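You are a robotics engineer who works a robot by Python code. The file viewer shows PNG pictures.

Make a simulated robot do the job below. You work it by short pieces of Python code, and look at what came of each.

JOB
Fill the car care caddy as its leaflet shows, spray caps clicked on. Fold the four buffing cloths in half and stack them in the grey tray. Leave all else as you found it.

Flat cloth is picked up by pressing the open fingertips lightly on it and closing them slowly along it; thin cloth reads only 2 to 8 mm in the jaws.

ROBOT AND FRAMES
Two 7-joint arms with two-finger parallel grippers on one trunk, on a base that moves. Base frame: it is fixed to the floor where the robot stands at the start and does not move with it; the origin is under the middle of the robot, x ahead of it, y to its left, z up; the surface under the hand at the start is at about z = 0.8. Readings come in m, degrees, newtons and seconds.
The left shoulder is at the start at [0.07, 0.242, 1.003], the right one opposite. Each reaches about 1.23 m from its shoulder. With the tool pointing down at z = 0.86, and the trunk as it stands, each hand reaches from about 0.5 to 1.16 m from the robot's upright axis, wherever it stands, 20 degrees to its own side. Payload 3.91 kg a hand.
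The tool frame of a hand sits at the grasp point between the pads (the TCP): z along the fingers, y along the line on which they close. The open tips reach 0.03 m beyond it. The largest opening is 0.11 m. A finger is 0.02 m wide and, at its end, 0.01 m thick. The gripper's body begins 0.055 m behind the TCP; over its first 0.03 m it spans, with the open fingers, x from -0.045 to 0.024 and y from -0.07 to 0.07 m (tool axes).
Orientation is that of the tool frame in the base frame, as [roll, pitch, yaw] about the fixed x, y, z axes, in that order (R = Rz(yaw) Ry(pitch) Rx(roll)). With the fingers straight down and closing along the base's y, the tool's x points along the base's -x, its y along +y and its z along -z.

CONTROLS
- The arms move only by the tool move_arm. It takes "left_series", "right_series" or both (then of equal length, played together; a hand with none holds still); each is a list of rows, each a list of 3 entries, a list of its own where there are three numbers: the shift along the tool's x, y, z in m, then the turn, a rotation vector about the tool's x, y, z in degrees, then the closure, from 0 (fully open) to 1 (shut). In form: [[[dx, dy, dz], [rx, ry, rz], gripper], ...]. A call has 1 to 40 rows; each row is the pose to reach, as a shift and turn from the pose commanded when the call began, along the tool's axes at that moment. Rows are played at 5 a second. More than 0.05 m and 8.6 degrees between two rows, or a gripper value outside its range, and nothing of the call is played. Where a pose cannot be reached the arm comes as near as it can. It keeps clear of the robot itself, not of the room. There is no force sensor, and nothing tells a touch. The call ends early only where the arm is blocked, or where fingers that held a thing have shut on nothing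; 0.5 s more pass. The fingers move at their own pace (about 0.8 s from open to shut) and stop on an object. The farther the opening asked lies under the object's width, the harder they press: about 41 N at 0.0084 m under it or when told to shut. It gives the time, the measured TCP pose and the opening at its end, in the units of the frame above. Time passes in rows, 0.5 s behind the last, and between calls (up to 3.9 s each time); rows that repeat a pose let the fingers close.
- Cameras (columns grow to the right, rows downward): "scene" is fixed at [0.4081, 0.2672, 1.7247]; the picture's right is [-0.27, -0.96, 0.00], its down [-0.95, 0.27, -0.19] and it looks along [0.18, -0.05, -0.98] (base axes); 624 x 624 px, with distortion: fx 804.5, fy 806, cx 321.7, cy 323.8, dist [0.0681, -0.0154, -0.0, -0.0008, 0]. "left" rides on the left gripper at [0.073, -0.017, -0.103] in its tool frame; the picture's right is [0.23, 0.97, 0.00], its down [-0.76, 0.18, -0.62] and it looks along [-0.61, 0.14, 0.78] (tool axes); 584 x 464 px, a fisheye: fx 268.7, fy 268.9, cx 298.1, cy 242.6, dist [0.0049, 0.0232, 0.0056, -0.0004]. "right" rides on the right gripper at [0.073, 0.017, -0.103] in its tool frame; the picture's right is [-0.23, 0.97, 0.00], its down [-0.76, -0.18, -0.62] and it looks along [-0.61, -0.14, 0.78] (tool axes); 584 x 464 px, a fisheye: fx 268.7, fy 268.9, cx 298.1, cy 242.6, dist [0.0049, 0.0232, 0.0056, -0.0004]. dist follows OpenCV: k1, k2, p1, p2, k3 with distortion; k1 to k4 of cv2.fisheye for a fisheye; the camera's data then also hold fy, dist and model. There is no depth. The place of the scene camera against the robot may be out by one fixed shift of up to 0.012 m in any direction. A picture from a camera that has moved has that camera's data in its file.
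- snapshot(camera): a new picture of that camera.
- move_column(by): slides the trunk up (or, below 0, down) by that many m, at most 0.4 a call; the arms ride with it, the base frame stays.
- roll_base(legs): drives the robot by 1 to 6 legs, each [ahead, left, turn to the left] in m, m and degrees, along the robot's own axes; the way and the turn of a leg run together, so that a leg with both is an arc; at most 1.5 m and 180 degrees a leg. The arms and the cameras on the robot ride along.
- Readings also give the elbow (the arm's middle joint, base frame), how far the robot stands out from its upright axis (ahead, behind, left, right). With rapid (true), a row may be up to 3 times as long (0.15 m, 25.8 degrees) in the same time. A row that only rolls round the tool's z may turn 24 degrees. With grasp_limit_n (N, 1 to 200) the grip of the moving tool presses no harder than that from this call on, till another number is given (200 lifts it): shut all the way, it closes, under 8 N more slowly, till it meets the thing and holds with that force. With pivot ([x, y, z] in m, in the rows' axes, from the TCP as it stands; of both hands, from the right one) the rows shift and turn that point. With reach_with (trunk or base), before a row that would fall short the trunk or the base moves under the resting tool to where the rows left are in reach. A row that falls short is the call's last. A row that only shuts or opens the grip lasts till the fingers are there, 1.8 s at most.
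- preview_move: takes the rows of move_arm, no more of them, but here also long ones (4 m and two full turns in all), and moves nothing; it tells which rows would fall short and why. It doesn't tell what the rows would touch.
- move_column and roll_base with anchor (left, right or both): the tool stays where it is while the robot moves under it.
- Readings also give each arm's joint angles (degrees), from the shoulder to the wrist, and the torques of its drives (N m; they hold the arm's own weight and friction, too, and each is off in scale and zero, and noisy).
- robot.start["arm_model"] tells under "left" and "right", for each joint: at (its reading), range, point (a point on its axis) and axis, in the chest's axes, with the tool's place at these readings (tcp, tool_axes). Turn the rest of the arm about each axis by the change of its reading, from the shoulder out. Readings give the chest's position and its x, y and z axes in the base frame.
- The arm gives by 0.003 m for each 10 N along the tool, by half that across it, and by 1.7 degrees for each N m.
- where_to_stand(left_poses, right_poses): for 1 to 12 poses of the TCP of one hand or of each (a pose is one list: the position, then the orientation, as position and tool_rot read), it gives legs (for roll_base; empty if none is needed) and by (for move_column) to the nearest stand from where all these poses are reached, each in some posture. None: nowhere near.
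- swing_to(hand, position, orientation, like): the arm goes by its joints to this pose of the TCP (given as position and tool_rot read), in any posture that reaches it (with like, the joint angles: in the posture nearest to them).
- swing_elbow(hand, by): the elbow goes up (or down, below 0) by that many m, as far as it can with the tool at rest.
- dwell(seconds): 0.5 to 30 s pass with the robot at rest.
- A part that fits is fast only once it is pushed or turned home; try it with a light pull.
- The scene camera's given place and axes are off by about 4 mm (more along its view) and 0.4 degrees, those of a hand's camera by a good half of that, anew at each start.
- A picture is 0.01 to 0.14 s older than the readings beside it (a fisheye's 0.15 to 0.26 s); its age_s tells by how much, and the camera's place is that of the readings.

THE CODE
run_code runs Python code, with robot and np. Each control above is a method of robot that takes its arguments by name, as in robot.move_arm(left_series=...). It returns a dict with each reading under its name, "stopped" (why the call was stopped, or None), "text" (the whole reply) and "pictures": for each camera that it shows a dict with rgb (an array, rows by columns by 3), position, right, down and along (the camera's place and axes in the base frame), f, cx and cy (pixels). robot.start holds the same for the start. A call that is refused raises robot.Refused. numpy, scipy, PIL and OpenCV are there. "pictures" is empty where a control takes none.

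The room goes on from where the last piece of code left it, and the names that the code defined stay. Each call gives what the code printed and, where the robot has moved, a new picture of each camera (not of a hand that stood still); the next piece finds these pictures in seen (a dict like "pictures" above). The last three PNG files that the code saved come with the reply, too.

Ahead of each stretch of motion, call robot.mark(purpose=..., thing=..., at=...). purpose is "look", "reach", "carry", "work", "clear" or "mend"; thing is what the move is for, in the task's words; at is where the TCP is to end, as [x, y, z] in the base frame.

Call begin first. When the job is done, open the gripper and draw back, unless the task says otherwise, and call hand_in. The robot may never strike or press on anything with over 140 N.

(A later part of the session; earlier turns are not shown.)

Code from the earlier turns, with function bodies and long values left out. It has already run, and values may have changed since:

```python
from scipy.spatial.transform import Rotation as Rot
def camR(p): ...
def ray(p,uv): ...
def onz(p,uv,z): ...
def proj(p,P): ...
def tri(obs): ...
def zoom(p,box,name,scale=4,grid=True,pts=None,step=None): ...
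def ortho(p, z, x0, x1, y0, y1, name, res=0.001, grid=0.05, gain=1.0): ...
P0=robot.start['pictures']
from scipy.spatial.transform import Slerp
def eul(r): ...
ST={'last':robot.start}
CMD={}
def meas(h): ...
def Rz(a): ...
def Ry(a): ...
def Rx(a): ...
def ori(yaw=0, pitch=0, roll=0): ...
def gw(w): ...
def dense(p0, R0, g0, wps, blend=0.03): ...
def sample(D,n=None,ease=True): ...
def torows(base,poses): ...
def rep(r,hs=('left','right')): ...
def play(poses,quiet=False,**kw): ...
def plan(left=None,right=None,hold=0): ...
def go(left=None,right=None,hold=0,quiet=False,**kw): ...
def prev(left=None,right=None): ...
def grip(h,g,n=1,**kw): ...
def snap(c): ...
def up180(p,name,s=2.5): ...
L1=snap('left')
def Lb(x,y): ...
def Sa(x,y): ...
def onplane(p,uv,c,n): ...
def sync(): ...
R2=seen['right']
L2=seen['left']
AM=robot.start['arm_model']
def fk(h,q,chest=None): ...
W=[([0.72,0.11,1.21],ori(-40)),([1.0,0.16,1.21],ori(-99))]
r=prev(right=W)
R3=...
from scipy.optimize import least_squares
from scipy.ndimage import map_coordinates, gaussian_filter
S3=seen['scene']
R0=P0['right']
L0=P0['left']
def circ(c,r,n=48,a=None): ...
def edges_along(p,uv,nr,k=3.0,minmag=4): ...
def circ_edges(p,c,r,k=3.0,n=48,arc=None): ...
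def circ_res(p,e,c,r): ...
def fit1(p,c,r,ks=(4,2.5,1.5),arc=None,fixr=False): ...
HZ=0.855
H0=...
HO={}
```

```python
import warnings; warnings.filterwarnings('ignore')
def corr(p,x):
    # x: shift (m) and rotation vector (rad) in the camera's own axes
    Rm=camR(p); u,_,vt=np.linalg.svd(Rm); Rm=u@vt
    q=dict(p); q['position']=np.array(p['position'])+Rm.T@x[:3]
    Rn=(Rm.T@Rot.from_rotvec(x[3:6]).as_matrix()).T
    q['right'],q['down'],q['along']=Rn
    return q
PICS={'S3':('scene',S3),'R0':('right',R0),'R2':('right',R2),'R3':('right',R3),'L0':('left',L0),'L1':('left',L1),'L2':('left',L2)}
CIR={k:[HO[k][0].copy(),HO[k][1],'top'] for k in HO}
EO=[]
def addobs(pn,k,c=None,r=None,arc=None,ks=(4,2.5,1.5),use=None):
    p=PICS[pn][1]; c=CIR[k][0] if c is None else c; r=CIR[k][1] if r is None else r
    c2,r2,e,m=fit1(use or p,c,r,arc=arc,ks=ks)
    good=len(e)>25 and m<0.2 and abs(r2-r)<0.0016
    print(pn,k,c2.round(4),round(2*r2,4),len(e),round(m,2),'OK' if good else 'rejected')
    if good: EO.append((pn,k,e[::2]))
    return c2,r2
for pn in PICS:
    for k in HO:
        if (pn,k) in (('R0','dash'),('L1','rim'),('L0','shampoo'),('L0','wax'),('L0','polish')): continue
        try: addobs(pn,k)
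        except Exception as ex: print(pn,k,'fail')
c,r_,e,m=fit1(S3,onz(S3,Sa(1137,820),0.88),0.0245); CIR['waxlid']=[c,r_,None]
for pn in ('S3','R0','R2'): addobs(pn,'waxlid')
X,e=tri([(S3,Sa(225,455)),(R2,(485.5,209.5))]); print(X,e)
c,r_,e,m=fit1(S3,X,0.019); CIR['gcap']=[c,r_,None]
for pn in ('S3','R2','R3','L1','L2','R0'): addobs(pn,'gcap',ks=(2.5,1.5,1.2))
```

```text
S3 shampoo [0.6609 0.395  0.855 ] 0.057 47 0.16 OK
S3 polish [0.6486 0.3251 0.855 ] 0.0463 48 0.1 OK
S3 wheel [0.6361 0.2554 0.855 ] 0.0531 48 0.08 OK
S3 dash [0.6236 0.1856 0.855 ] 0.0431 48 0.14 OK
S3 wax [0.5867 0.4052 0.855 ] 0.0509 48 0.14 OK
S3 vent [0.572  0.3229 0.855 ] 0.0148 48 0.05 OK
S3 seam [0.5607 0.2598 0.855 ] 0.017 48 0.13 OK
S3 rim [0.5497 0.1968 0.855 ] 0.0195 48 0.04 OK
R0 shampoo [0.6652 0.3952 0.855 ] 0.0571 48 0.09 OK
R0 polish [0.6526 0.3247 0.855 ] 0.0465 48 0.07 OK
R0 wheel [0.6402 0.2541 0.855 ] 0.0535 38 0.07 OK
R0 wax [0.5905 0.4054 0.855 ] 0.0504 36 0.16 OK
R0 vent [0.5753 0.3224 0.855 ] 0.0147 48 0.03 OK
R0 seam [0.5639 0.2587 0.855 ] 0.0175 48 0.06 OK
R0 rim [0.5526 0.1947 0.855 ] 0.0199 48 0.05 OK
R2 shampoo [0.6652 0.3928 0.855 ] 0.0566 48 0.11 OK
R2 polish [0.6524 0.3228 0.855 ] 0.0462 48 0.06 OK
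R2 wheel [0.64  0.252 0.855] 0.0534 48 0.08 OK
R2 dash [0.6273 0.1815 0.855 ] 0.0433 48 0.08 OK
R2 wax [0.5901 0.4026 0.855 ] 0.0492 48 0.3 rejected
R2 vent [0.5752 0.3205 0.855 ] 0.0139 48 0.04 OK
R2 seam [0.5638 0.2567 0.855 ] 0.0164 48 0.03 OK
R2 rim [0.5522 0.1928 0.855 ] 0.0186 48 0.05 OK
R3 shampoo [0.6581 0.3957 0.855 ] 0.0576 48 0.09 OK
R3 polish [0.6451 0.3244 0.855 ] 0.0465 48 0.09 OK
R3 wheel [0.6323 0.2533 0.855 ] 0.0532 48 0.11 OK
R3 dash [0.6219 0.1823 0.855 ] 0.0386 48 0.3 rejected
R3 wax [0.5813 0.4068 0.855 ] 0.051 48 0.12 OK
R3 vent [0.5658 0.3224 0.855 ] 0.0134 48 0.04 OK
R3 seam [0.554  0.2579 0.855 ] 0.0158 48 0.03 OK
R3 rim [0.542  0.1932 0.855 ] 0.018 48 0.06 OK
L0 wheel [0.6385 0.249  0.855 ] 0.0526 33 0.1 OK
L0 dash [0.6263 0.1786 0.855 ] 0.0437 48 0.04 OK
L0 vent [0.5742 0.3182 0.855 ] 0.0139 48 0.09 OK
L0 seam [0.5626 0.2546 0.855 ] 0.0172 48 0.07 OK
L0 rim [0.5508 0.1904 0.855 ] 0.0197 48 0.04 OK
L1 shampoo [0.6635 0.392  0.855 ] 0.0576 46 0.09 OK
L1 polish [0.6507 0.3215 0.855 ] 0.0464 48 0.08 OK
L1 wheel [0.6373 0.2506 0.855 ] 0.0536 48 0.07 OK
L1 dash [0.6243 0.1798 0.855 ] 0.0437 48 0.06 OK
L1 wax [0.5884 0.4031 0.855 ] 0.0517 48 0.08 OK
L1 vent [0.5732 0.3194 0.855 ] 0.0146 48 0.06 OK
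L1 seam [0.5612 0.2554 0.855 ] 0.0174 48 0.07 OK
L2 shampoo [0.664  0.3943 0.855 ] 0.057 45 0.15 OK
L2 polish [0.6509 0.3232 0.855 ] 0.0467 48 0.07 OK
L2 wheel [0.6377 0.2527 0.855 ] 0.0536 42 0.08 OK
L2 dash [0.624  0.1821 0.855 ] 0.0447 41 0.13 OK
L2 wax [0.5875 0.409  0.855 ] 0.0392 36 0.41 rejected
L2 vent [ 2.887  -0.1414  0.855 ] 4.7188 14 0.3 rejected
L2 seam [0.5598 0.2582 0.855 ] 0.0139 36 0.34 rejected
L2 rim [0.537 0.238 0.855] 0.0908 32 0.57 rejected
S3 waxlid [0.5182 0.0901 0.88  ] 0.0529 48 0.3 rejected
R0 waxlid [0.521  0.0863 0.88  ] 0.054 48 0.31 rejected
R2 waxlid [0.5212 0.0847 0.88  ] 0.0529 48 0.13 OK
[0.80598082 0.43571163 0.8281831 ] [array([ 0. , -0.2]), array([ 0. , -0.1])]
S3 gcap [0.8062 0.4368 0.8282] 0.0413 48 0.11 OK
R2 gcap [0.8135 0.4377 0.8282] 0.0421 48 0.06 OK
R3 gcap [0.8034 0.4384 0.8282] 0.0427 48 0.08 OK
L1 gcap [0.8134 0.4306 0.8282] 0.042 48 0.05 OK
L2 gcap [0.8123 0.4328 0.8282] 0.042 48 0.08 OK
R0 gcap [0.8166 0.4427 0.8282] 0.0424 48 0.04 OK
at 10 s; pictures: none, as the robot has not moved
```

```python
CAL={'scene':np.zeros(6),'left':np.zeros(6),'right':np.zeros(6)}
PN={}
def bundle(verbose=True):
    ks=[k for k in CIR if any(o[1]==k for o in EO)]; pns=[n for n in PICS if PICS[n][0]!='scene' and any(o[0]==n for o in EO)]
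    x0=np.concatenate([CAL['scene'],CAL['left'],CAL['right']]+[np.r_[CIR[k][0],CIR[k][1]] for k in ks]+[PN.get(n,np.zeros(6)) for n in pns])
    ci={'scene':0,'left':6,'right':12}; ki={k:18+4*i for i,k in enumerate(ks)}; ni={n:18+4*len(ks)+6*i for i,n in enumerate(pns)}
    def f(x,det=False):
        cams={}
        for n,(c,p) in PICS.items():
            v=x[ci[c]:ci[c]+6]+(x[ni[n]:ni[n]+6] if n in ni else 0); cams[n]=corr(p,v)
        out=[]
        for n,k,e in EO:
            v=x[ki[k]:ki[k]+4]; r=circ_res(cams[n],e,v[:3],v[3]); r0=r
            r=r/0.5; r=np.sign(r)*np.sqrt(np.log1p(r*r))*0.8
            out.append(r)
            if det and np.median(np.abs(r0))>0.3: print('   poor',n,k,np.median(np.abs(r0)).round(2))
        out.append(x[0:3]/0.007); out.append(x[3:6]/np.radians(0.35))
        for o in (6,12): out.append(x[o:o+3]/0.002); out.append(x[o+3:o+6]/np.radians(0.2))
        for n in ni: out.append(x[ni[n]:ni[n]+3]/0.0005); out.append(x[ni[n]+3:ni[n]+6]/np.radians(0.07))
        z=np.array([x[ki[k]+2] for k in ks if CIR[k][2]=='top']); out.append((z-z.mean())/0.0002)
        return np.concatenate(out)
    s=least_squares(f,x0,x_scale=1e-3,diff_step=None,max_nfev=30)
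    x=s.x; sd=np.sqrt(np.diag(np.linalg.inv(s.jac.T@s.jac))); f(x,True)
    for c in ci:
        CAL[c]=x[ci[c]:ci[c]+6].copy(); print(c,(CAL[c][:3]*1000).round(1),np.degrees(CAL[c][3:]).round(2),'sd',(sd[ci[c]:ci[c]+3]*1000).round(1))
    for k in ks:
        CIR[k][0]=x[ki[k]:ki[k]+3].copy(); CIR[k][1]=x[ki[k]+3]
        if verbose: print(k,CIR[k][0].round(4),'d',round(2*CIR[k][1],4),'sd',(sd[ki[k]:ki[k]+3]*1000).round(1))
    for n in ni:
        PN[n]=x[ni[n]:ni[n]+6].copy()
        if verbose: print(n,(PN[n][:3]*1000).round(1),np.degrees(PN[n][3:]).round(2))
def C(n): return corr(PICS[n][1],CAL[PICS[n][0]]+PN.get(n,0))
bundle()
```

```text
poor R3 vent 0.31
   poor R3 rim 0.33
   poor R2 waxlid 12.9
scene [ 3.1 -1.7 -9.9] [ 0.04 -0.12  0.14] sd [3.2 3.3 2. ]
left [0.5 0.6 0.4] [ 0.03  0.2  -0.1 ] sd [1.5 1.3 1.3]
right [-0.2 -0.8  0.2] [0.14 0.2  0.2 ] sd [1.  1.2 1.2]
shampoo [0.6641 0.395  0.8562] d 0.0572 sd [0.9 1.  1.6]
polish [0.6514 0.3243 0.8562] d 0.0465 sd [0.9 0.9 1.6]
wheel [0.6387 0.2538 0.8562] d 0.0535 sd [0.8 0.9 1.6]
dash [0.6258 0.1833 0.8563] d 0.0435 sd [0.7 0.9 1.6]
wax [0.5891 0.4055 0.8564] d 0.0513 sd [1.  1.1 1.6]
vent [0.5741 0.3221 0.8564] d 0.0145 sd [0.9 1.  1.6]
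seam [0.5625 0.2585 0.8564] d 0.0171 sd [0.8 0.9 1.6]
rim [0.5511 0.1948 0.8563] d 0.0195 sd [0.8 0.9 1.6]
waxlid [-5.6985 -3.4466  1.2048] d 14.2189 sd [ 5561.9  5186.8 54603.1]
gcap [0.8094 0.4362 0.8335] d 0.0417 sd [1.1 1.1 1.7]
R0 [-0.1 -0.1 -0. ] [-0.   -0.04  0.02]
R2 [ 0.   0.1 -0.1] [-0.01  0.01  0.01]
R3 [ 0.  -0.1  0.1] [ 0.03  0.05 -0.  ]
L0 [0.1 0.1 0. ] [-0.02  0.   -0.01]
L1 [ 0.1 -0.1  0.1] [-0.    0.04  0.03]
L2 [-0.1 -0.  -0.1] [ 0.02 -0.02 -0.03]
at 10 s; pictures: none, as the robot has not moved
```

```python
EO=[o for o in EO if o[1]!='waxlid']; CIR.pop('waxlid'); bundle(False)
def line_edges(p,a,b,k=3,n=20):
    a=np.array(a,float);b=np.array(b,float); t=np.linspace(0,1,n)[:,None]; X=a+t*(b-a)
    uv=proj(p,X); d=proj(p,X+1e-3*(b-a))-uv; d/=np.linalg.norm(d,axis=1)[:,None]
    e,ok=edges_along(p,uv,np.stack([d[:,1],-d[:,0]],1),k); return e[ok]
# table's right edge and front edge, seen by several cameras
for z in (0.795,0.8,0.805):
    print('z',z)
    for n in ('S3','R0','R2'):
        e=line_edges(C(n),[0.435,-0.063,0.8],[0.55,-0.083,0.8],k=5); X=onz(C(n),e,z); f=np.polyfit(X[:,0]-0.5,X[:,1],1)
        e=line_edges(C(n),[0.43,-0.02,0.8],[0.48,0.3,0.8],k=5); X=onz(C(n),e,z); g=np.polyfit(X[:,1]-0.15,X[:,0],1)
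        print('  ',n,f.round(4),g.round(4))
p=C('R3')
for nm,uv,z,r0 in (('blue',(336.5,183.3),0.955,.015),('red',(342.8,78),0.925,.015),('green',(276.8,62.5),0.93,.007),('pcap',(353,199),0.84,.026)):
    c,r_,e,m=fit1(p,onz(p,uv,z),r0,ks=(2,1.5)); print(nm,c.round(4),round(2*r_,4),m)
print(p['position'])
c,r_,e,m=fit1(p,[1.012,0.048,0.8],0.027,arc=(40,140),fixr=True); print('blue foot',c,len(e),m); e1=e
c,r_,e,m=fit1(p,[1.073,0.187,0.8],0.0217,arc=(90,200),fixr=True); print('red foot',c,len(e),m)
zoom(p,(230,20,400,230),'a.png',6,pts=np.r_[e1,e])
```

```text
poor R3 vent 0.31
   poor R3 rim 0.33
scene [ 3.1 -1.7 -9.9] [ 0.04 -0.12  0.14] sd [3.2 3.3 2. ]
left [0.5 0.6 0.4] [ 0.03  0.2  -0.1 ] sd [1.5 1.3 1.3]
right [-0.2 -0.8  0.2] [0.14 0.2  0.2 ] sd [1.  1.2 1.2]
z 0.795
   S3 [-0.1661 -0.0794] [0.1564 0.4518]
   R0 [-0.1676 -0.0803] [0.1586 0.4518]
   R2 [-0.1674 -0.0796] [0.1658 0.4508]
z 0.8
   S3 [-0.1661 -0.0776] [0.1564 0.4514]
   R0 [-0.1676 -0.0773] [0.1586 0.4522]
   R2 [-0.1674 -0.0779] [0.1658 0.4511]
z 0.805
   S3 [-0.1661 -0.0759] [0.1564 0.4511]
   R0 [-0.1676 -0.0744] [0.1586 0.4526]
   R2 [-0.1674 -0.0762] [0.1658 0.4514]
blue [1.0182 0.0472 0.955 ] 0.0289 0.13224797351279932
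red [1.0786 0.1862 0.925 ] 0.0315 0.28227001151986436
green [1.0038 0.2388 0.93  ] 0.0121 0.09960827961576246
pcap [ 1.0356 -0.0559  0.84  ] 0.0506 0.07835047887019717
[1.02878346 0.22777389 1.31637653]
blue foot [1.01766836 0.04920393 0.8       ] 48 0.15543791079754266
red foot [1.07593274 0.18785332 0.8       ] 48 0.10421046662188715
at 10 s; pictures: a.png
```

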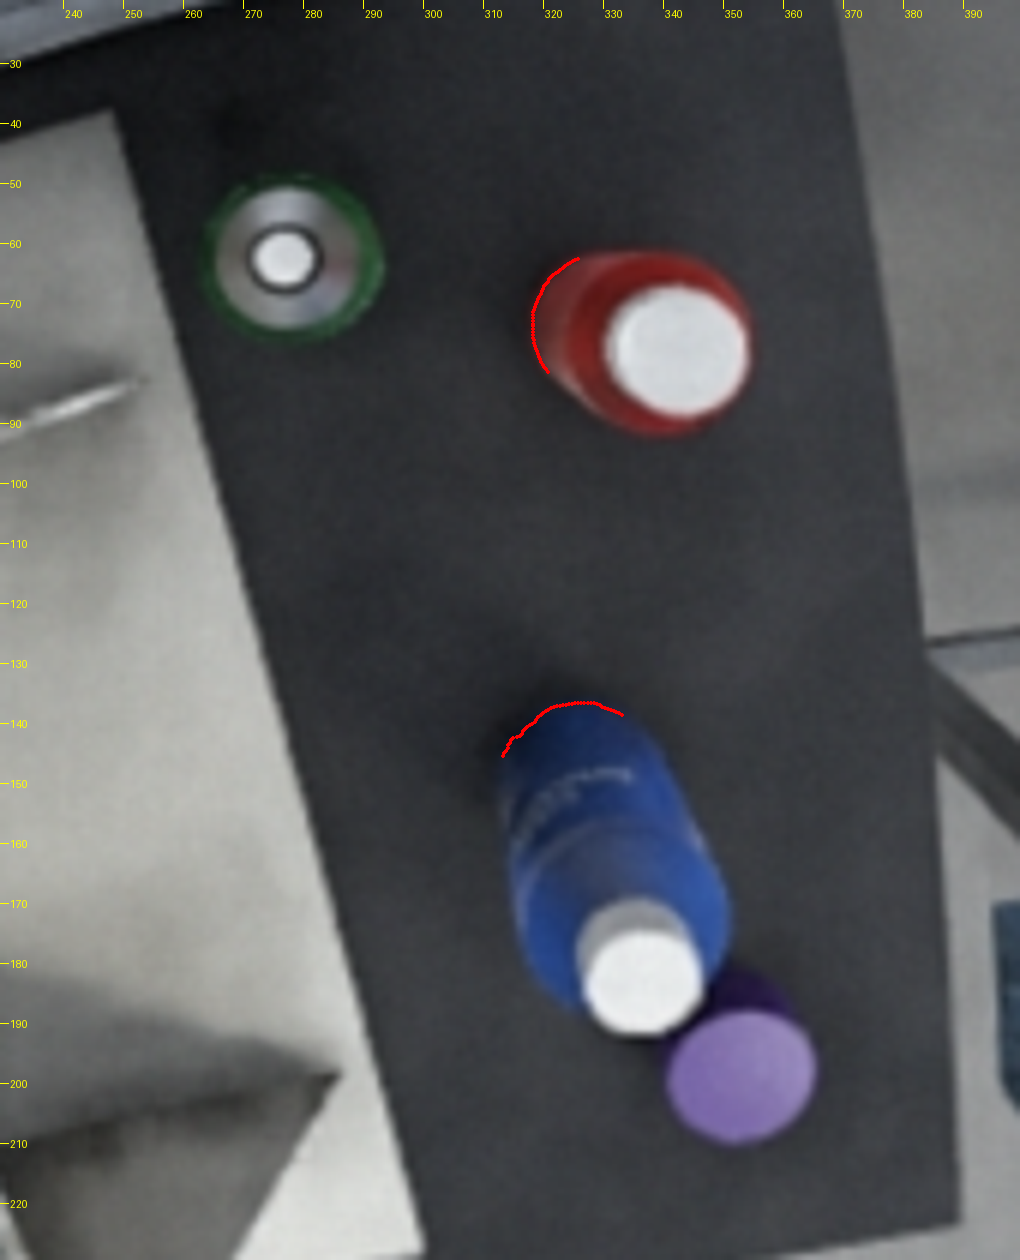

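```python
YAW=-99
W=[([1.018,0.075,1.10],None,gw(0.07)),([1.018,0.048,1.025],ori(YAW),gw(0.06))]
r=prev(right=W)
robot.mark(purpose="reach",thing="blue shampoo bottle",at=[1.018,0.048,0.968])
go(right=W)
def take(n,c):
    PICS[n]=(c,snap(c)); return C(n)
p=take('R4','right'); zoom(p,(180,40,440,300),'a.png',5)
print(fk('right',ST['last']['right_joint angles'])[2].round(3))
```

```text
every row is in reach
right [1.017, 0.0467, 1.0287] [-179.9, -0.2, 81.0] w 0.0589 q [93.5, 6.4, -94.5, 48.5, -84.6, 88.6, -39.1] el [0.611, -0.266, 1.232]
[[ 0.074 -0.154  1.202]
 [ 0.074 -0.24   1.202]
 [ 0.235 -0.259  1.212]
 [ 0.615 -0.264  1.231]
 [ 0.758 -0.185  1.232]
 [ 1.011  0.042  1.227]
 [ 1.011  0.042  1.172]]
at 13 s; pictures: scene, right, a.png
```

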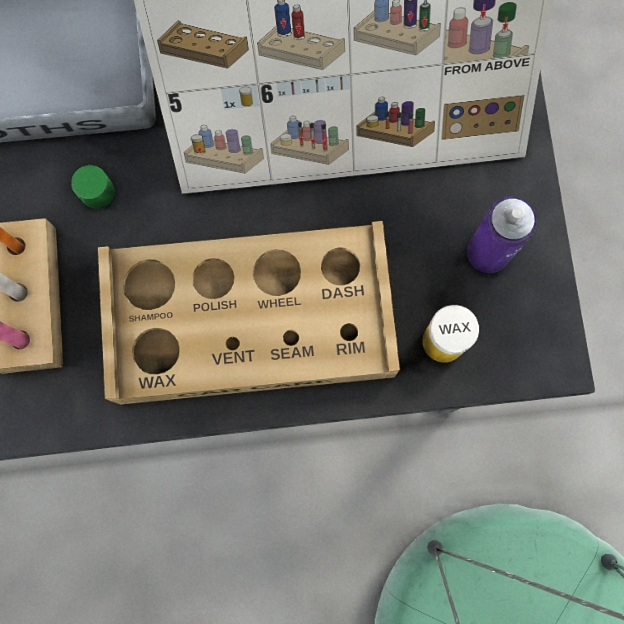

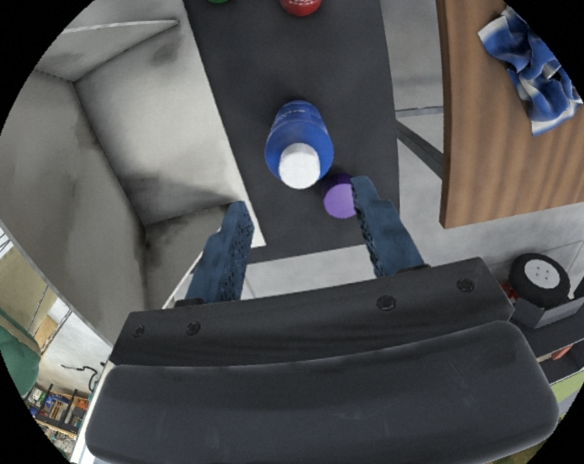

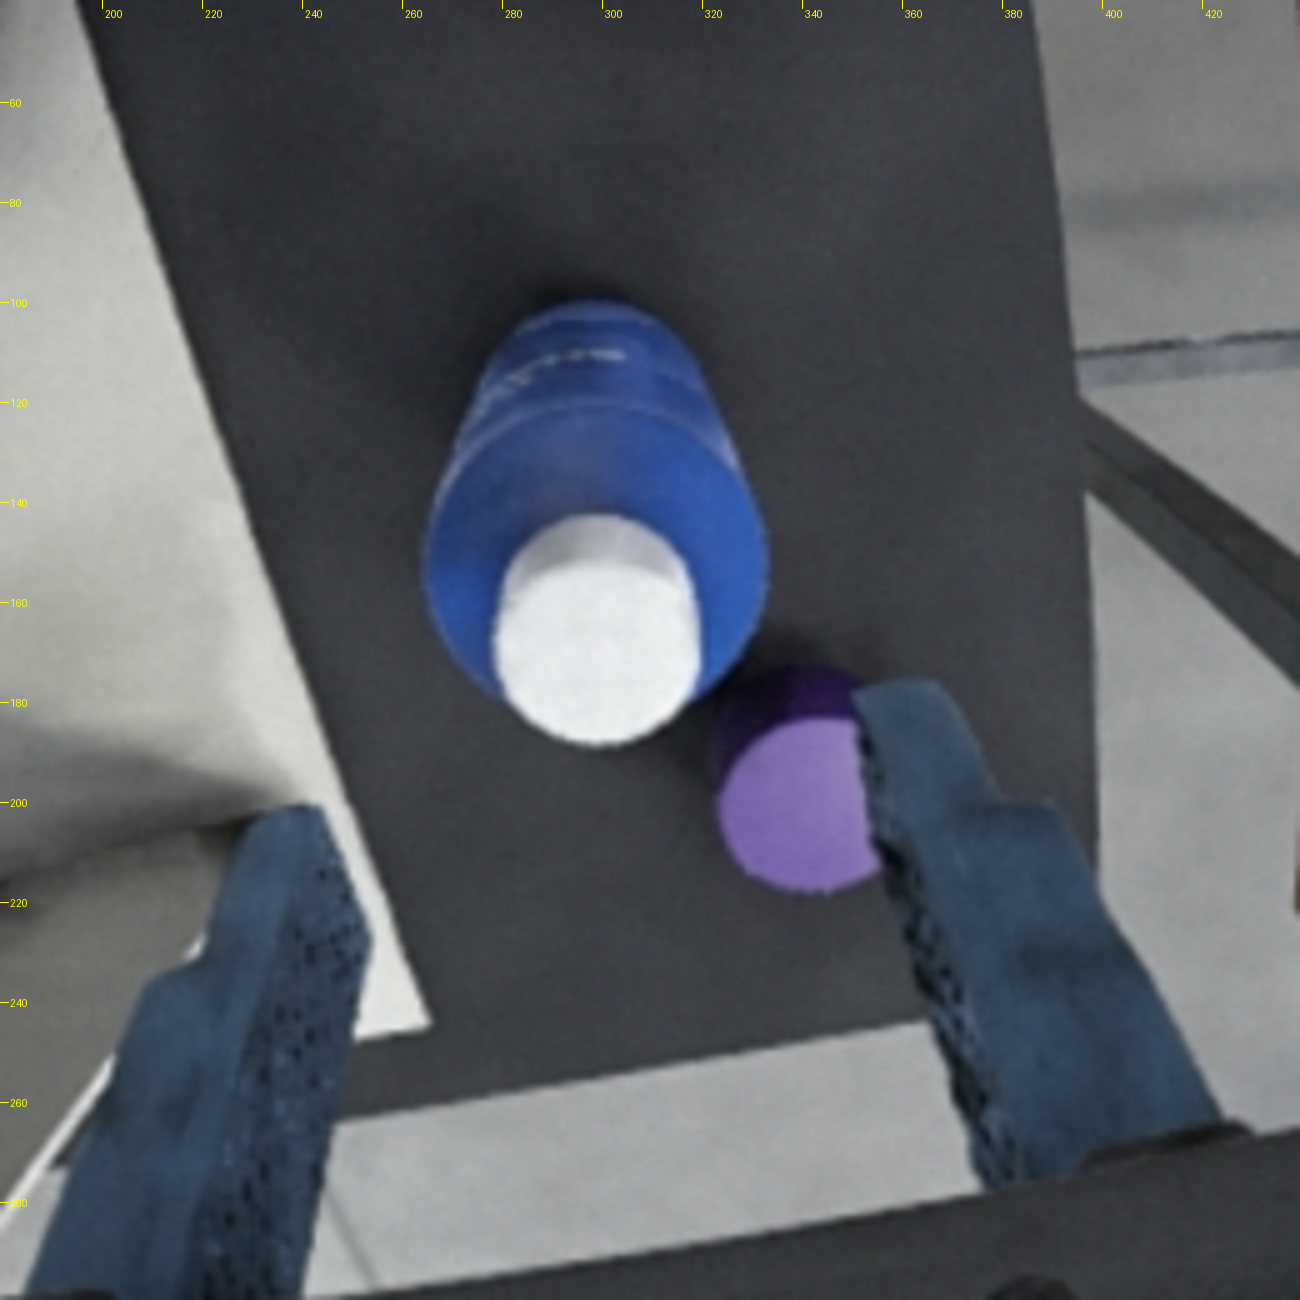

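```python
def fitN(pns,c,r,ks=(4,2.5,1.5),arcs=None,prior=None):
    c=np.array(c,float)
    cams=[C(n) if isinstance(n,str) else n for n in pns]
    for k in ks:
        es=[circ_edges(p,c,r,k,arc=None if arcs is None else arcs[i]) for i,p in enumerate(cams)]
        def f(x):
            o=[circ_res(p,e,x[:3],x[3]) for p,e in zip(cams,es)]
            return np.concatenate(o)
        s=least_squares(f,np.r_[c,r],loss='cauchy',f_scale=0.3,x_scale=1e-3); c=s.x[:3]; r=s.x[3]
    return c,r,float(np.median(np.abs(s.fun)))
def side_pts(p,xy,r,z0,z1,ax=(0,0,1),zref=None,n=14):
    # silhouette lines of a cylinder through (xy,zref) along ax
    ax=np.array(ax,float); ax/=np.linalg.norm(ax); zref=z0 if zref is None else zref
    o=np.array(p['position']); c=np.array([xy[0],xy[1],zref]); v=o-c; v-=ax*(v@ax); D=np.linalg.norm(v); u=v/D; w=np.cross(ax,u)
    ca=r/D; sa=np.sqrt(1-ca*ca)
    return [(c+ax*(z0-zref)+r*(ca*u+s*sa*w),c+ax*(z1-zref)+r*(ca*u+s*sa*w)) for s in (1,-1)]
def side_edges(p,xy,r,z0,z1,k=3,ax=(0,0,1),zref=None,n=24):
    return np.concatenate([line_edges(p,a,b,k,n) for a,b in side_pts(p,xy,r,z0,z1,ax,zref)])
def side_res(p,e,c,ax,r):
    d=ray(p,e); ax=np.array(ax,float); ax=ax/np.linalg.norm(ax); n=np.cross(d,ax); n/=np.linalg.norm(n,axis=1)[:,None]
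    o=np.array(p['position']); dist=np.abs(n@(c-o))
    # range along the ray to the nearest point
    b=d@ax; w=c-o; t=(d@w-b*(w@ax))/(1-b*b)
    return (dist-r)/t*p['f']
print(fitN(['R3','R4'],[1.018,0.048,0.957],0.0145))
print(fitN(['R3','R4'],[1.0356,-0.0559,0.84],0.025,arcs=[None,(90,270)]))
def fit_stand(pns,xy,r,z0,z1,zf=0.8,ks=(4,2.5,1.5),foot=True,show=None):
    xy=np.array(xy,float); cams=[C(n) if isinstance(n,str) else n for n in pns]
    for k in ks:
        E=[]
        for p in cams:
            a=np.degrees(np.arctan2(*(np.array(p['position'])[:2]-xy)[::-1]))
            E.append((side_edges(p,xy,r,z0,z1,k),circ_edges(p,np.r_[xy,zf],r,k,n=24,arc=(a-55,a+55)) if foot else None))
        def f(x):
            o=[]
            for p,(es,ef) in zip(cams,E):
                o.append(side_res(p,es,np.r_[x[:2],z0],(0,0,1),x[2]))
                if foot: o.append(circ_res(p,ef,np.r_[x[:2],zf],x[2]))
            return np.concatenate(o)
        s=least_squares(f,np.r_[xy,r],loss='cauchy',f_scale=0.3,x_scale=1e-3); xy=s.x[:2]; r=s.x[2]
    return xy,r,float(np.median(np.abs(s.fun))),[np.concatenate([x for x in e if x is not None]) for e in E]
xy,r_,m,E=fit_stand(['R3','R4'],[1.018,0.048],0.027,0.82,0.91); print(xy,r_*2,m)
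p=C('R4')
c,r2,e,m=fit1(p,[xy[0],xy[1],0.94],0.0145,arc=(20,120),fixr=True)
for z in (0.935,0.94,0.945): print(z,proj(p,circ(np.r_[xy,z],0.0145,a=np.radians([68.]))))
zoom(p,(240,80,380,230),'a.png',7,pts=np.r_[E[1],proj(p,circ(np.r_[xy,0.957],0.0145))])
```

```text
(array([1.01796821, 0.04810198, 0.95726027]), np.float64(0.014294654144358567), 0.16205084307783388)
(array([ 1.03554749, -0.06092408,  0.83242204]), np.float64(0.025719635707845835), 0.13570455074799007)
[1.01722868 0.04734781] 0.05712539544874721 0.17336572940642253
0.935 [[298.53337637 142.46505241]]
0.94 [[298.55069138 144.41334452]]
0.945 [[298.56879859 146.45597618]]
at 13 s; pictures: a.png
```

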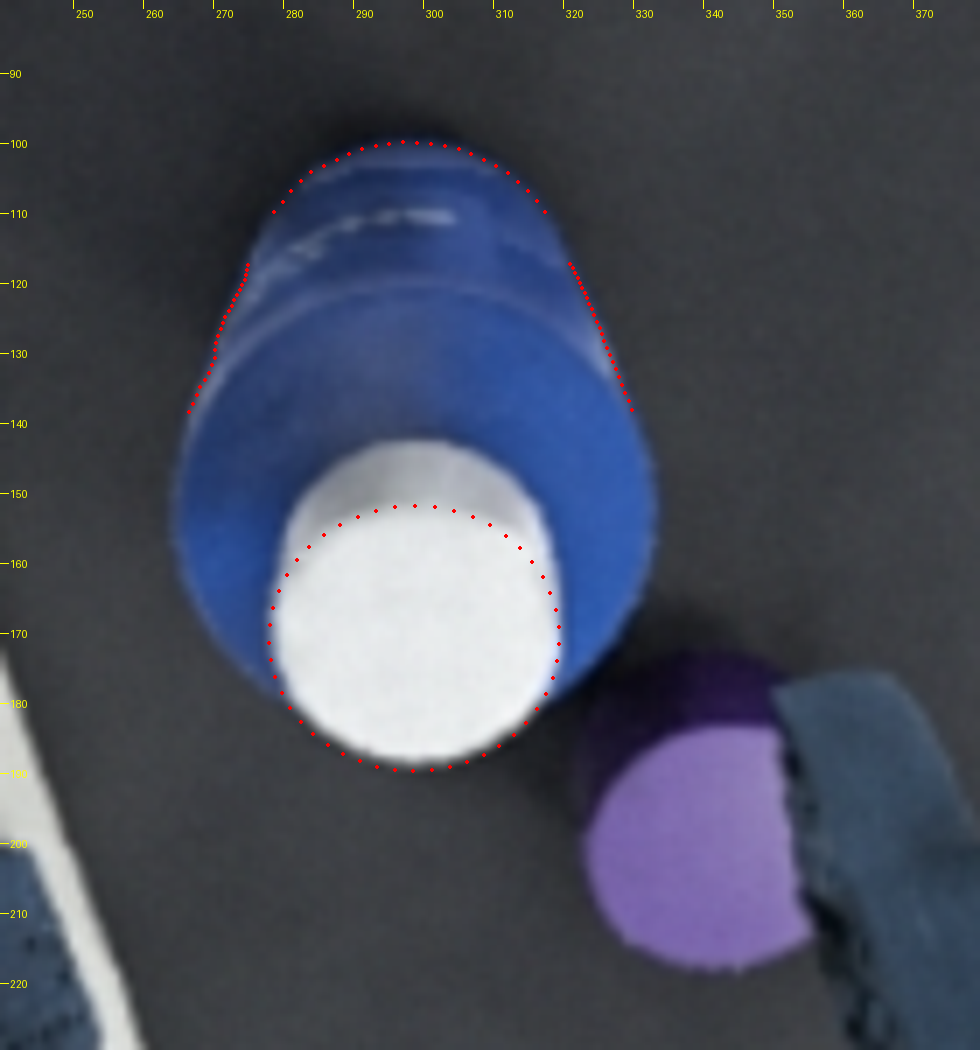

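```python
def rebase(h): CMD[h]=meas(h)
rebase('right')
go(right=[([1.0177,0.0477,0.969],ori(YAW),None,0.025)])
grip('right',1.0,grasp_limit_n=25)
p=take('R5','right'); zoom(p,(200,60,420,280),'a.png',5)
print(ST['last']['right_joint torques'])
```

```text
right [1.0173, 0.0472, 0.9691] [179.7, 0.0, 81.0] w 0.0589 q [90.3, 6.3, -95.7, 48.5, -86.3, 85.2, -38.9] el [0.612, -0.265, 1.201]
right [1.0181, 0.0481, 0.9693] [-179.9, 0.3, 81.0] w 0.0283 q [90.3, 5.8, -95.7, 47.6, -86.1, 85.7, -39.4] el [0.612, -0.26, 1.201]
[57.52, -0.25, 10.69, 4.52, 0.59, -0.04, 0.07]
at 16 s; pictures: scene, right, a.png
```

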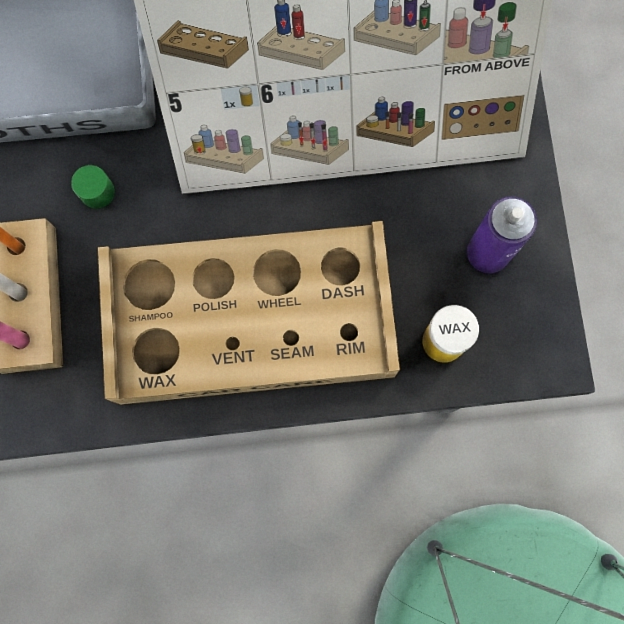

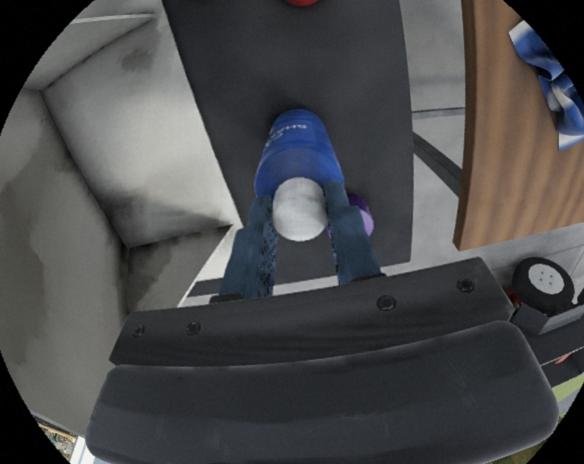

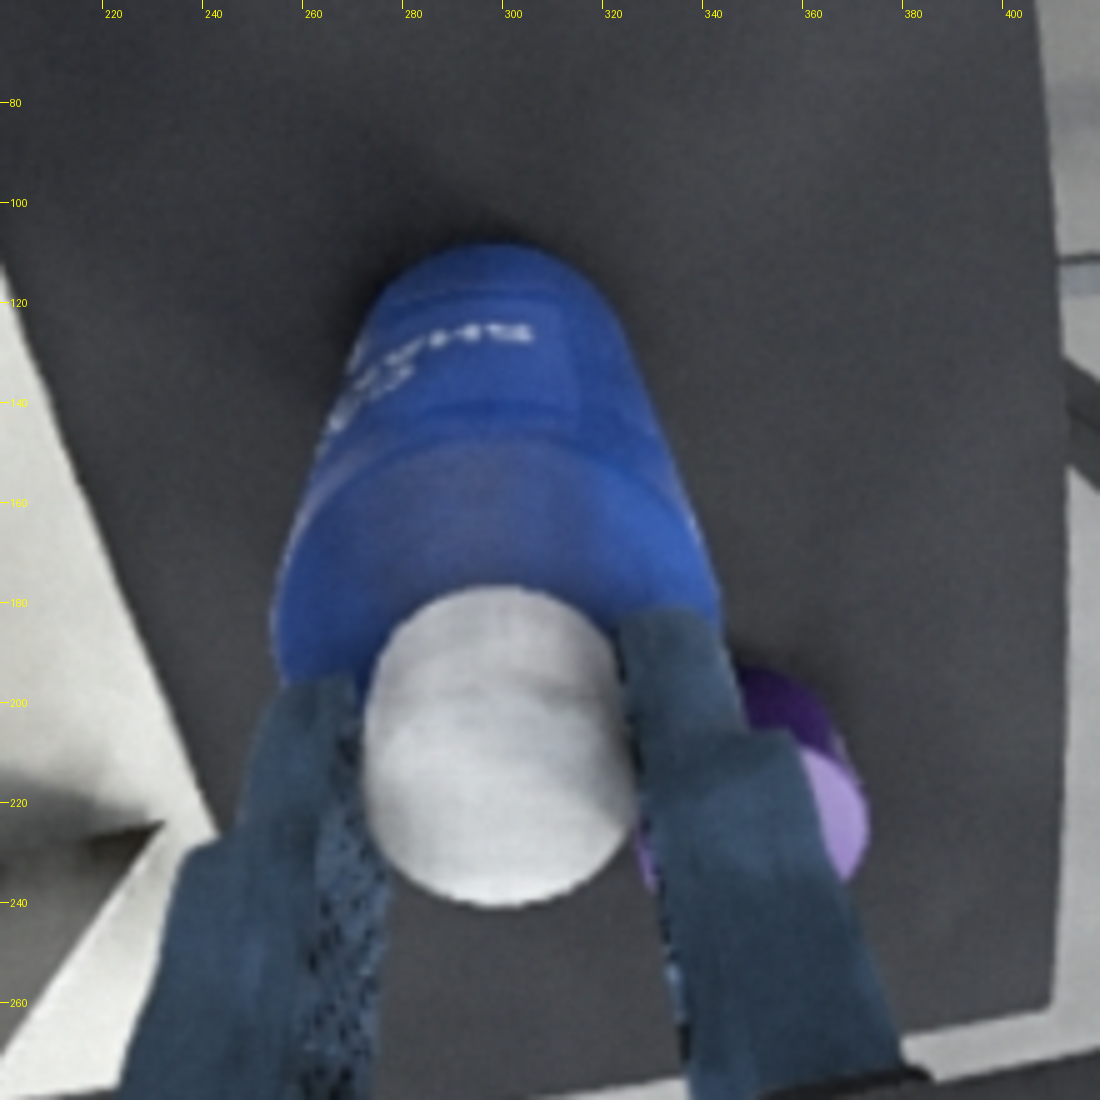

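```python
_dense0=dense
def dense(p0,R0,g0,wps,blend=0.06):
    T,P,Rs,G=_dense0(p0,R0,g0,wps)
    if len(T)<3: return T,P,Rs,G
    sl=Slerp(T,Rs)
    at=lambda x:(np.array([np.interp(x,T,P[:,k]) for k in range(3)]),sl(x),np.interp(x,T,G))
    t=[0.];p=[P[0]];r=[Rs[0]];g=[G[0]]
    for i in range(1,len(T)-1):
        b=wps[i-1][4] if len(wps[i-1])>4 else blend
        l0=np.linalg.norm(P[i]-P[i-1]); l1=np.linalg.norm(P[i+1]-P[i])
        d=min(b,0.45*l0,0.45*l1)
        if d<1e-4: t.append(T[i]);p.append(P[i]);r.append(Rs[i]);g.append(G[i]); continue
        ta=T[i]-(T[i]-T[i-1])*d/l0; tb=T[i]+(T[i+1]-T[i])*d/l1
        A=at(ta)[0];B=at(tb)[0]
        for s in np.linspace(0,1,9):
            x=(1-s)**2*ta+2*s*(1-s)*T[i]+s*s*tb
            t.append(x); p.append((1-s)**2*A+2*s*(1-s)*P[i]+s*s*B); a=at(x); r.append(a[1]); g.append(a[2])
    t.append(T[-1]);p.append(P[-1]);r.append(Rs[-1]);g.append(G[-1])
    return np.array(t),np.array(p),Rot.concatenate(r),np.array(g)
def ok(**k): return 'every row is in reach' in prev(**k)['text']
h=CIR['shampoo'][0]
W=[([1.015,0.05,1.285],None),([0.80,0.24,1.285],None),([h[0],h[1],1.12],None),([h[0],h[1],1.045],None,None,0.03)]
if ok(right=W):
    robot.mark(purpose="carry",thing="blue shampoo bottle to the SHAMPOO hole",at=[h[0],h[1],0.98])
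    go(right=W,hold=1)
    p=take('R6','right'); zoom(p,(220,60,380,260),'a.png',6)
    s=take('S6','scene'); zoom(s,(60,160,260,360),'b.png',6)
    print(ST['last']['right_joint torques'])
```

```text
every row is in reach
right [0.6633, 0.3952, 1.0437] [179.9, 0.3, 81.0] w 0.0283 q [98.2, -10.4, -94.8, 77.1, -81.2, 85.6, 5.9] el [0.59, -0.108, 1.274]
[49.65, 3.04, 17.93, 2.5, 0.56, 0.03, 0.01]
at 21 s; pictures: scene, right, a.png, b.png
```

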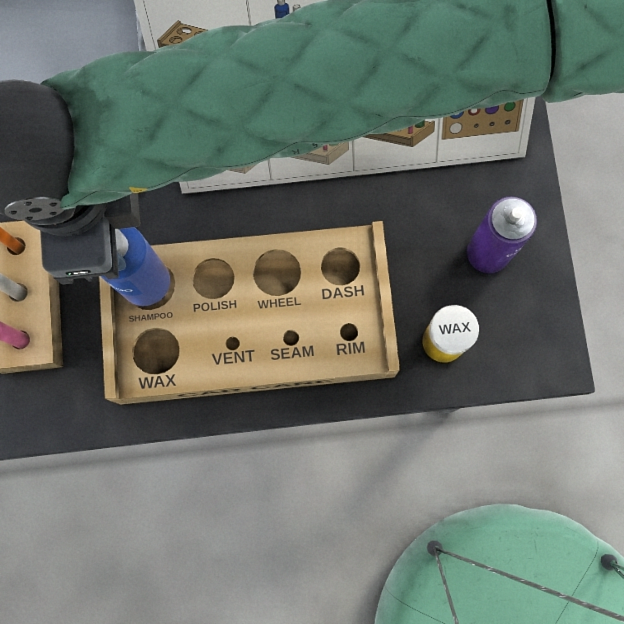

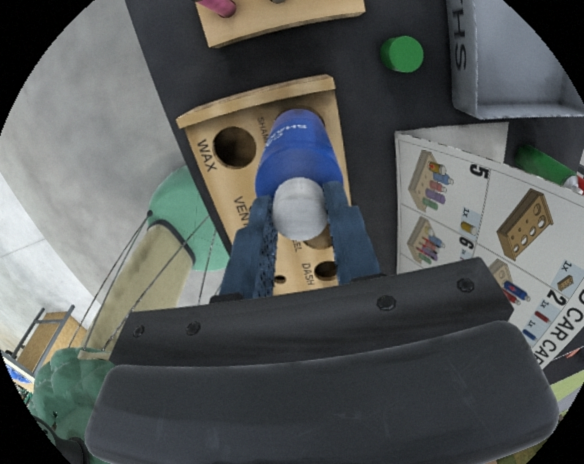

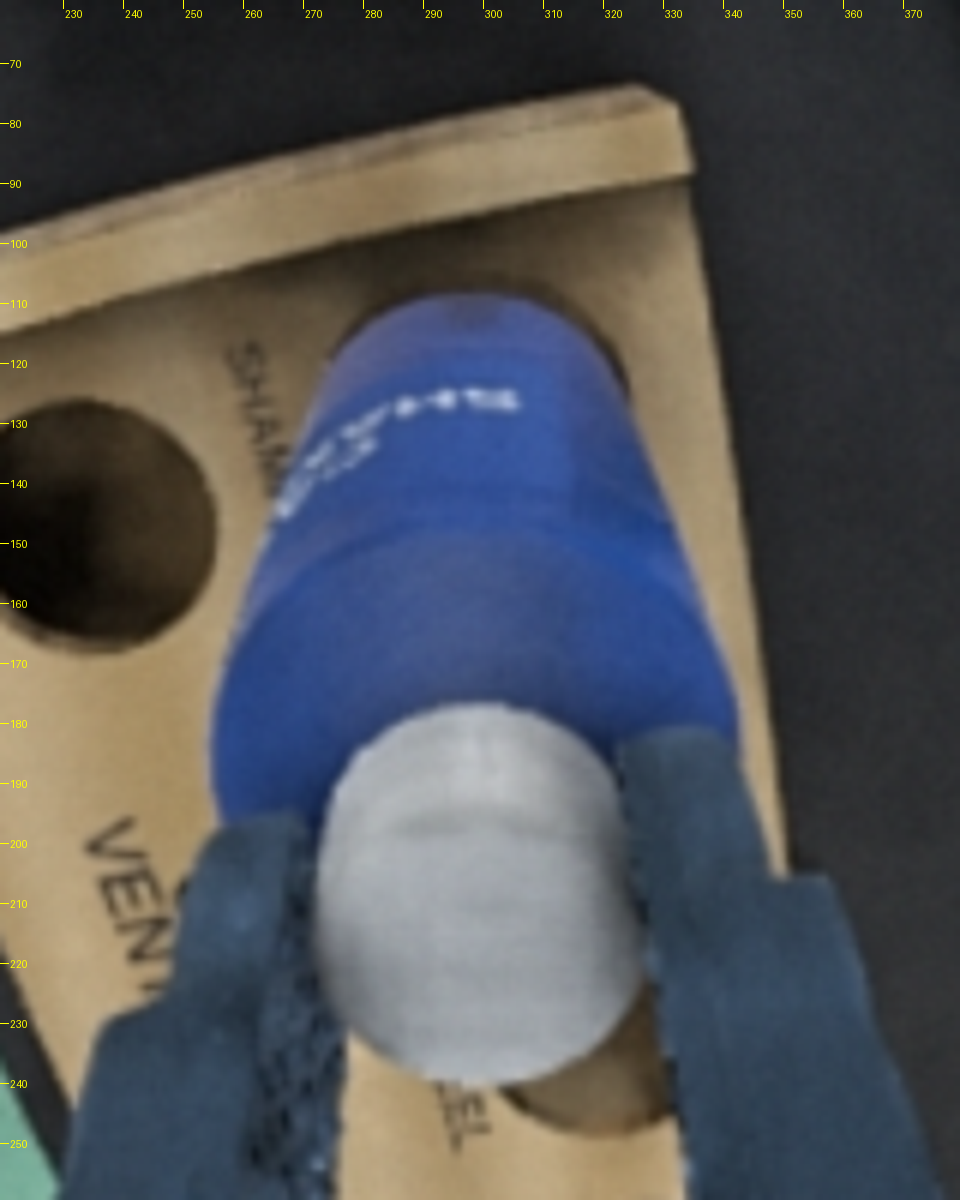

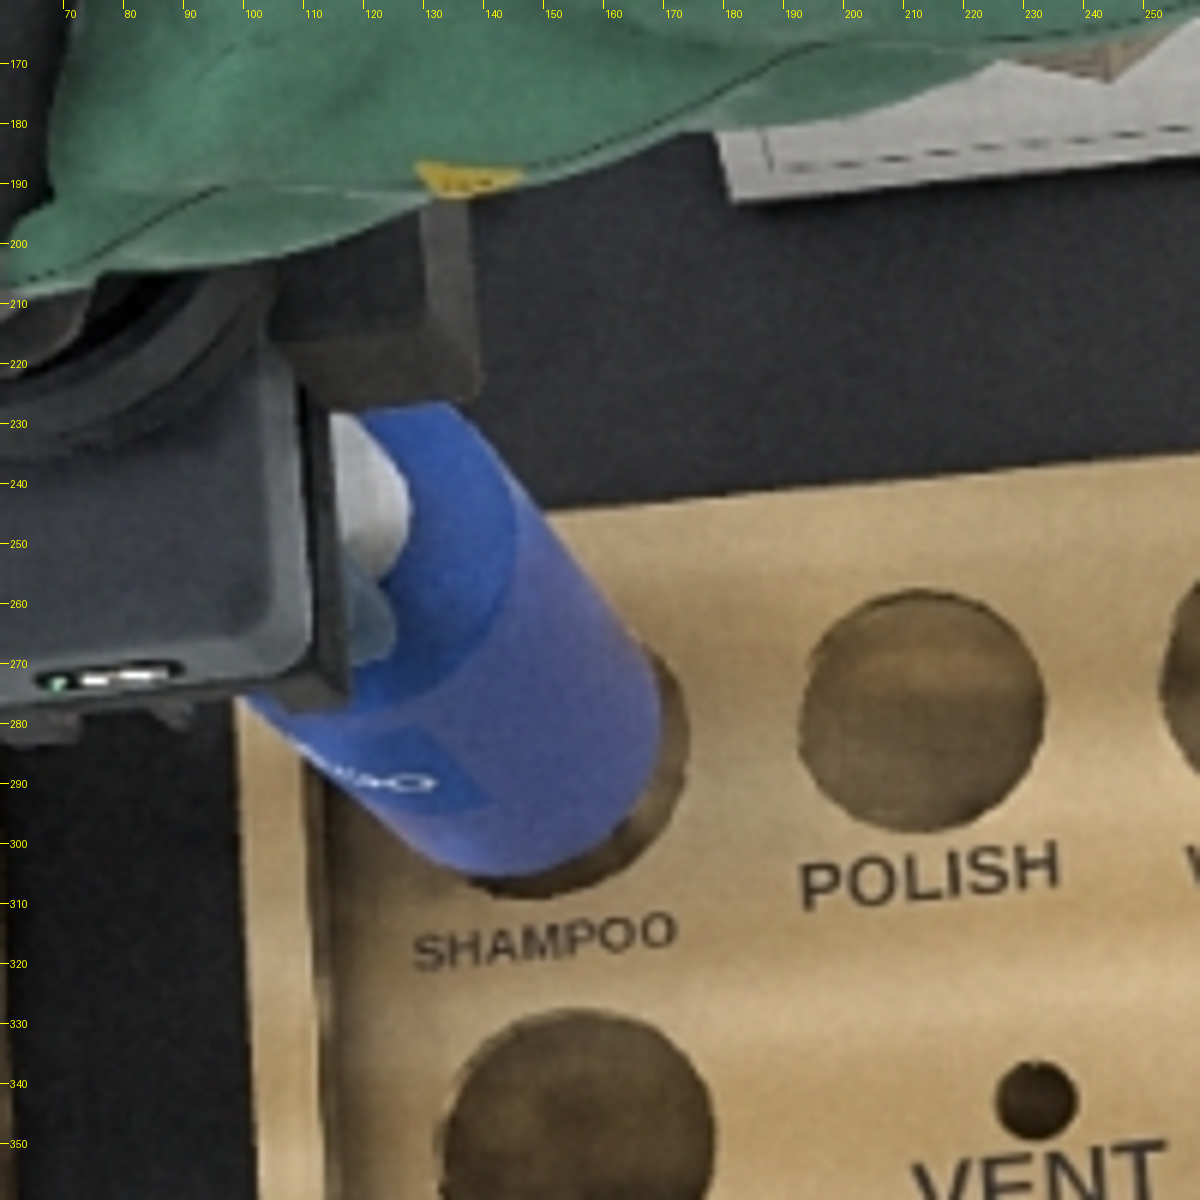

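```python
for k in ('wax','gcap'): addobs('R6',k,ks=(3,2,1.5))
bundle()
def fit_held(pns,foot,r,L0,L1,ks=(4,2.5,1.5),ax=(0,0,1),zsd=0.002,rsd=0.002,half=60,Ls=None):
    cams=[C(n) if isinstance(n,str) else n for n in pns]; x=np.r_[foot,r,ax[0],ax[1]]; x0=x.copy()
    for k in ks:
        E=[]
        for i,p in enumerate(cams):
            a=np.degrees(np.arctan2(*(np.array(p['position'])[:2]-x[:2])[::-1])); l0,l1=(L0,L1) if Ls is None else Ls[i]
            E.append((side_edges(p,x[:2],x[3],x[2]+l0,x[2]+l1,k,ax=(x[4],x[5],1),zref=x[2]),circ_edges(p,x[:3],x[3],k,n=30,arc=(a-half,a+half))))
        def f(x):
            o=[]
            for p,(es,ef) in zip(cams,E):
                o+= [side_res(p,es,x[:3],(x[4],x[5],1),x[3]),circ_res(p,ef,x[:3],x[3])]
            o.append([(x[2]-x0[2])/zsd*0.3,(x[3]-x0[3])/rsd*0.3,(x[4]-x0[4])/0.03*0.3,(x[5]-x0[5])/0.03*0.3])
            return np.concatenate(o)
        s=least_squares(f,x,loss='soft_l1',f_scale=0.3,x_scale=[1e-3]*4+[1e-2]*2); x=s.x
    print('foot',x[:3].round(4),'d',round(2*x[3],4),'tilt deg',np.degrees(x[4:]).round(2),'res',np.median(np.abs(s.fun)).round(2))
    return x,[np.concatenate(e) for e in E]
t=meas('right')[0]; f0=t-[0,0,0.1693]
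x,E=fit_held(['R6','S6'],f0,0.0275,0.005,0.09)
x1,_=fit_held(['R6'],f0,0.0275,0.005,0.09,zsd=0.0003)
x2,_=fit_held(['S6'],f0,0.0275,0.005,0.09,zsd=0.0003)
print('hole',CIR['shampoo'][0].round(4),f0)
for n in ('R6','S6'):
    a=np.degrees(np.arctan2(*(C(n)['position'][:2]-x[:2])[::-1])); c,r_,e,m=fit1(C(n),CIR['shampoo'][0],CIR['shampoo'][1],ks=(1.5,1.2),arc=(a-55,a+55),fixr=True); print(n,c.round(4),m)
zoom(C('R6'),(240,90,360,200),'a.png',8,pts=np.r_[E[0],proj(C('R6'),circ(*CIR['shampoo'][:2]))])
zoom(C('S6'),(90,215,200,325),'b.png',8,pts=np.r_[E[1],proj(C('S6'),circ(*CIR['shampoo'][:2]))])
```

```text
R6 wax [0.5871 0.4039 0.8564] 0.0516 48 0.08 OK
R6 gcap [0.8077 0.4346 0.8335] 0.0417 48 0.13 OK
   poor R3 vent 0.31
   poor R3 rim 0.33
scene [ 3.2 -1.9 -9.9] [ 0.02 -0.11  0.13] sd [3.1 3.2 2. ]
left [0.2 0.4 0.2] [ 0.03  0.19 -0.11] sd [1.2 1.2 1.2]
right [-0.7 -0.9  0.1] [0.14 0.22 0.18] sd [0.7 1.1 1.2]
shampoo [0.6638 0.3946 0.8564] d 0.0572 sd [0.7 0.7 1.5]
polish [0.6511 0.324  0.8564] d 0.0465 sd [0.6 0.6 1.5]
wheel [0.6384 0.2534 0.8564] d 0.0535 sd [0.5 0.6 1.5]
dash [0.6256 0.183  0.8564] d 0.0435 sd [0.5 0.6 1.5]
wax [0.5888 0.4052 0.8565] d 0.0513 sd [0.7 0.7 1.5]
vent [0.5739 0.3218 0.8565] d 0.0145 sd [0.6 0.6 1.5]
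seam [0.5623 0.2581 0.8565] d 0.0171 sd [0.6 0.6 1.5]
rim [0.5509 0.1944 0.8564] d 0.0195 sd [0.5 0.6 1.5]
gcap [0.809  0.4358 0.8337] d 0.0417 sd [0.7 0.7 1.6]
R0 [-0.1 -0.  -0. ] [-0.01 -0.04  0.03]
R2 [ 0.   0.1 -0.1] [-0.01  0.    0.01]
R3 [ 0.  -0.   0.2] [ 0.01  0.06 -0.01]
L0 [ 0.1  0.1 -0. ] [-0.02  0.   -0.01]
L1 [ 0.1 -0.1  0.1] [-0.    0.04  0.03]
L2 [-0.1 -0.  -0.1] [ 0.02 -0.01 -0.03]
R6 [-0.  -0.1 -0.1] [ 0.01  0.   -0.01]
foot [0.6631 0.3955 0.8768] d 0.0557 tilt deg [-0.08 -0.1 ] res 0.11
foot [0.6628 0.3947 0.8744] d 0.0564 tilt deg [-0.18 -0.29] res 0.12
foot [0.6637 0.3958 0.8744] d 0.0556 tilt deg [-0.85 -0.53] res 0.08
hole [0.6638 0.3946 0.8564] [0.6633 0.3952 0.8744]
R6 [0.6652 0.3935 0.8564] 0.2899745696478512
S6 [0.6635 0.3946 0.8564] 0.10402796113370202
at 21 s; pictures: a.png, b.png
```

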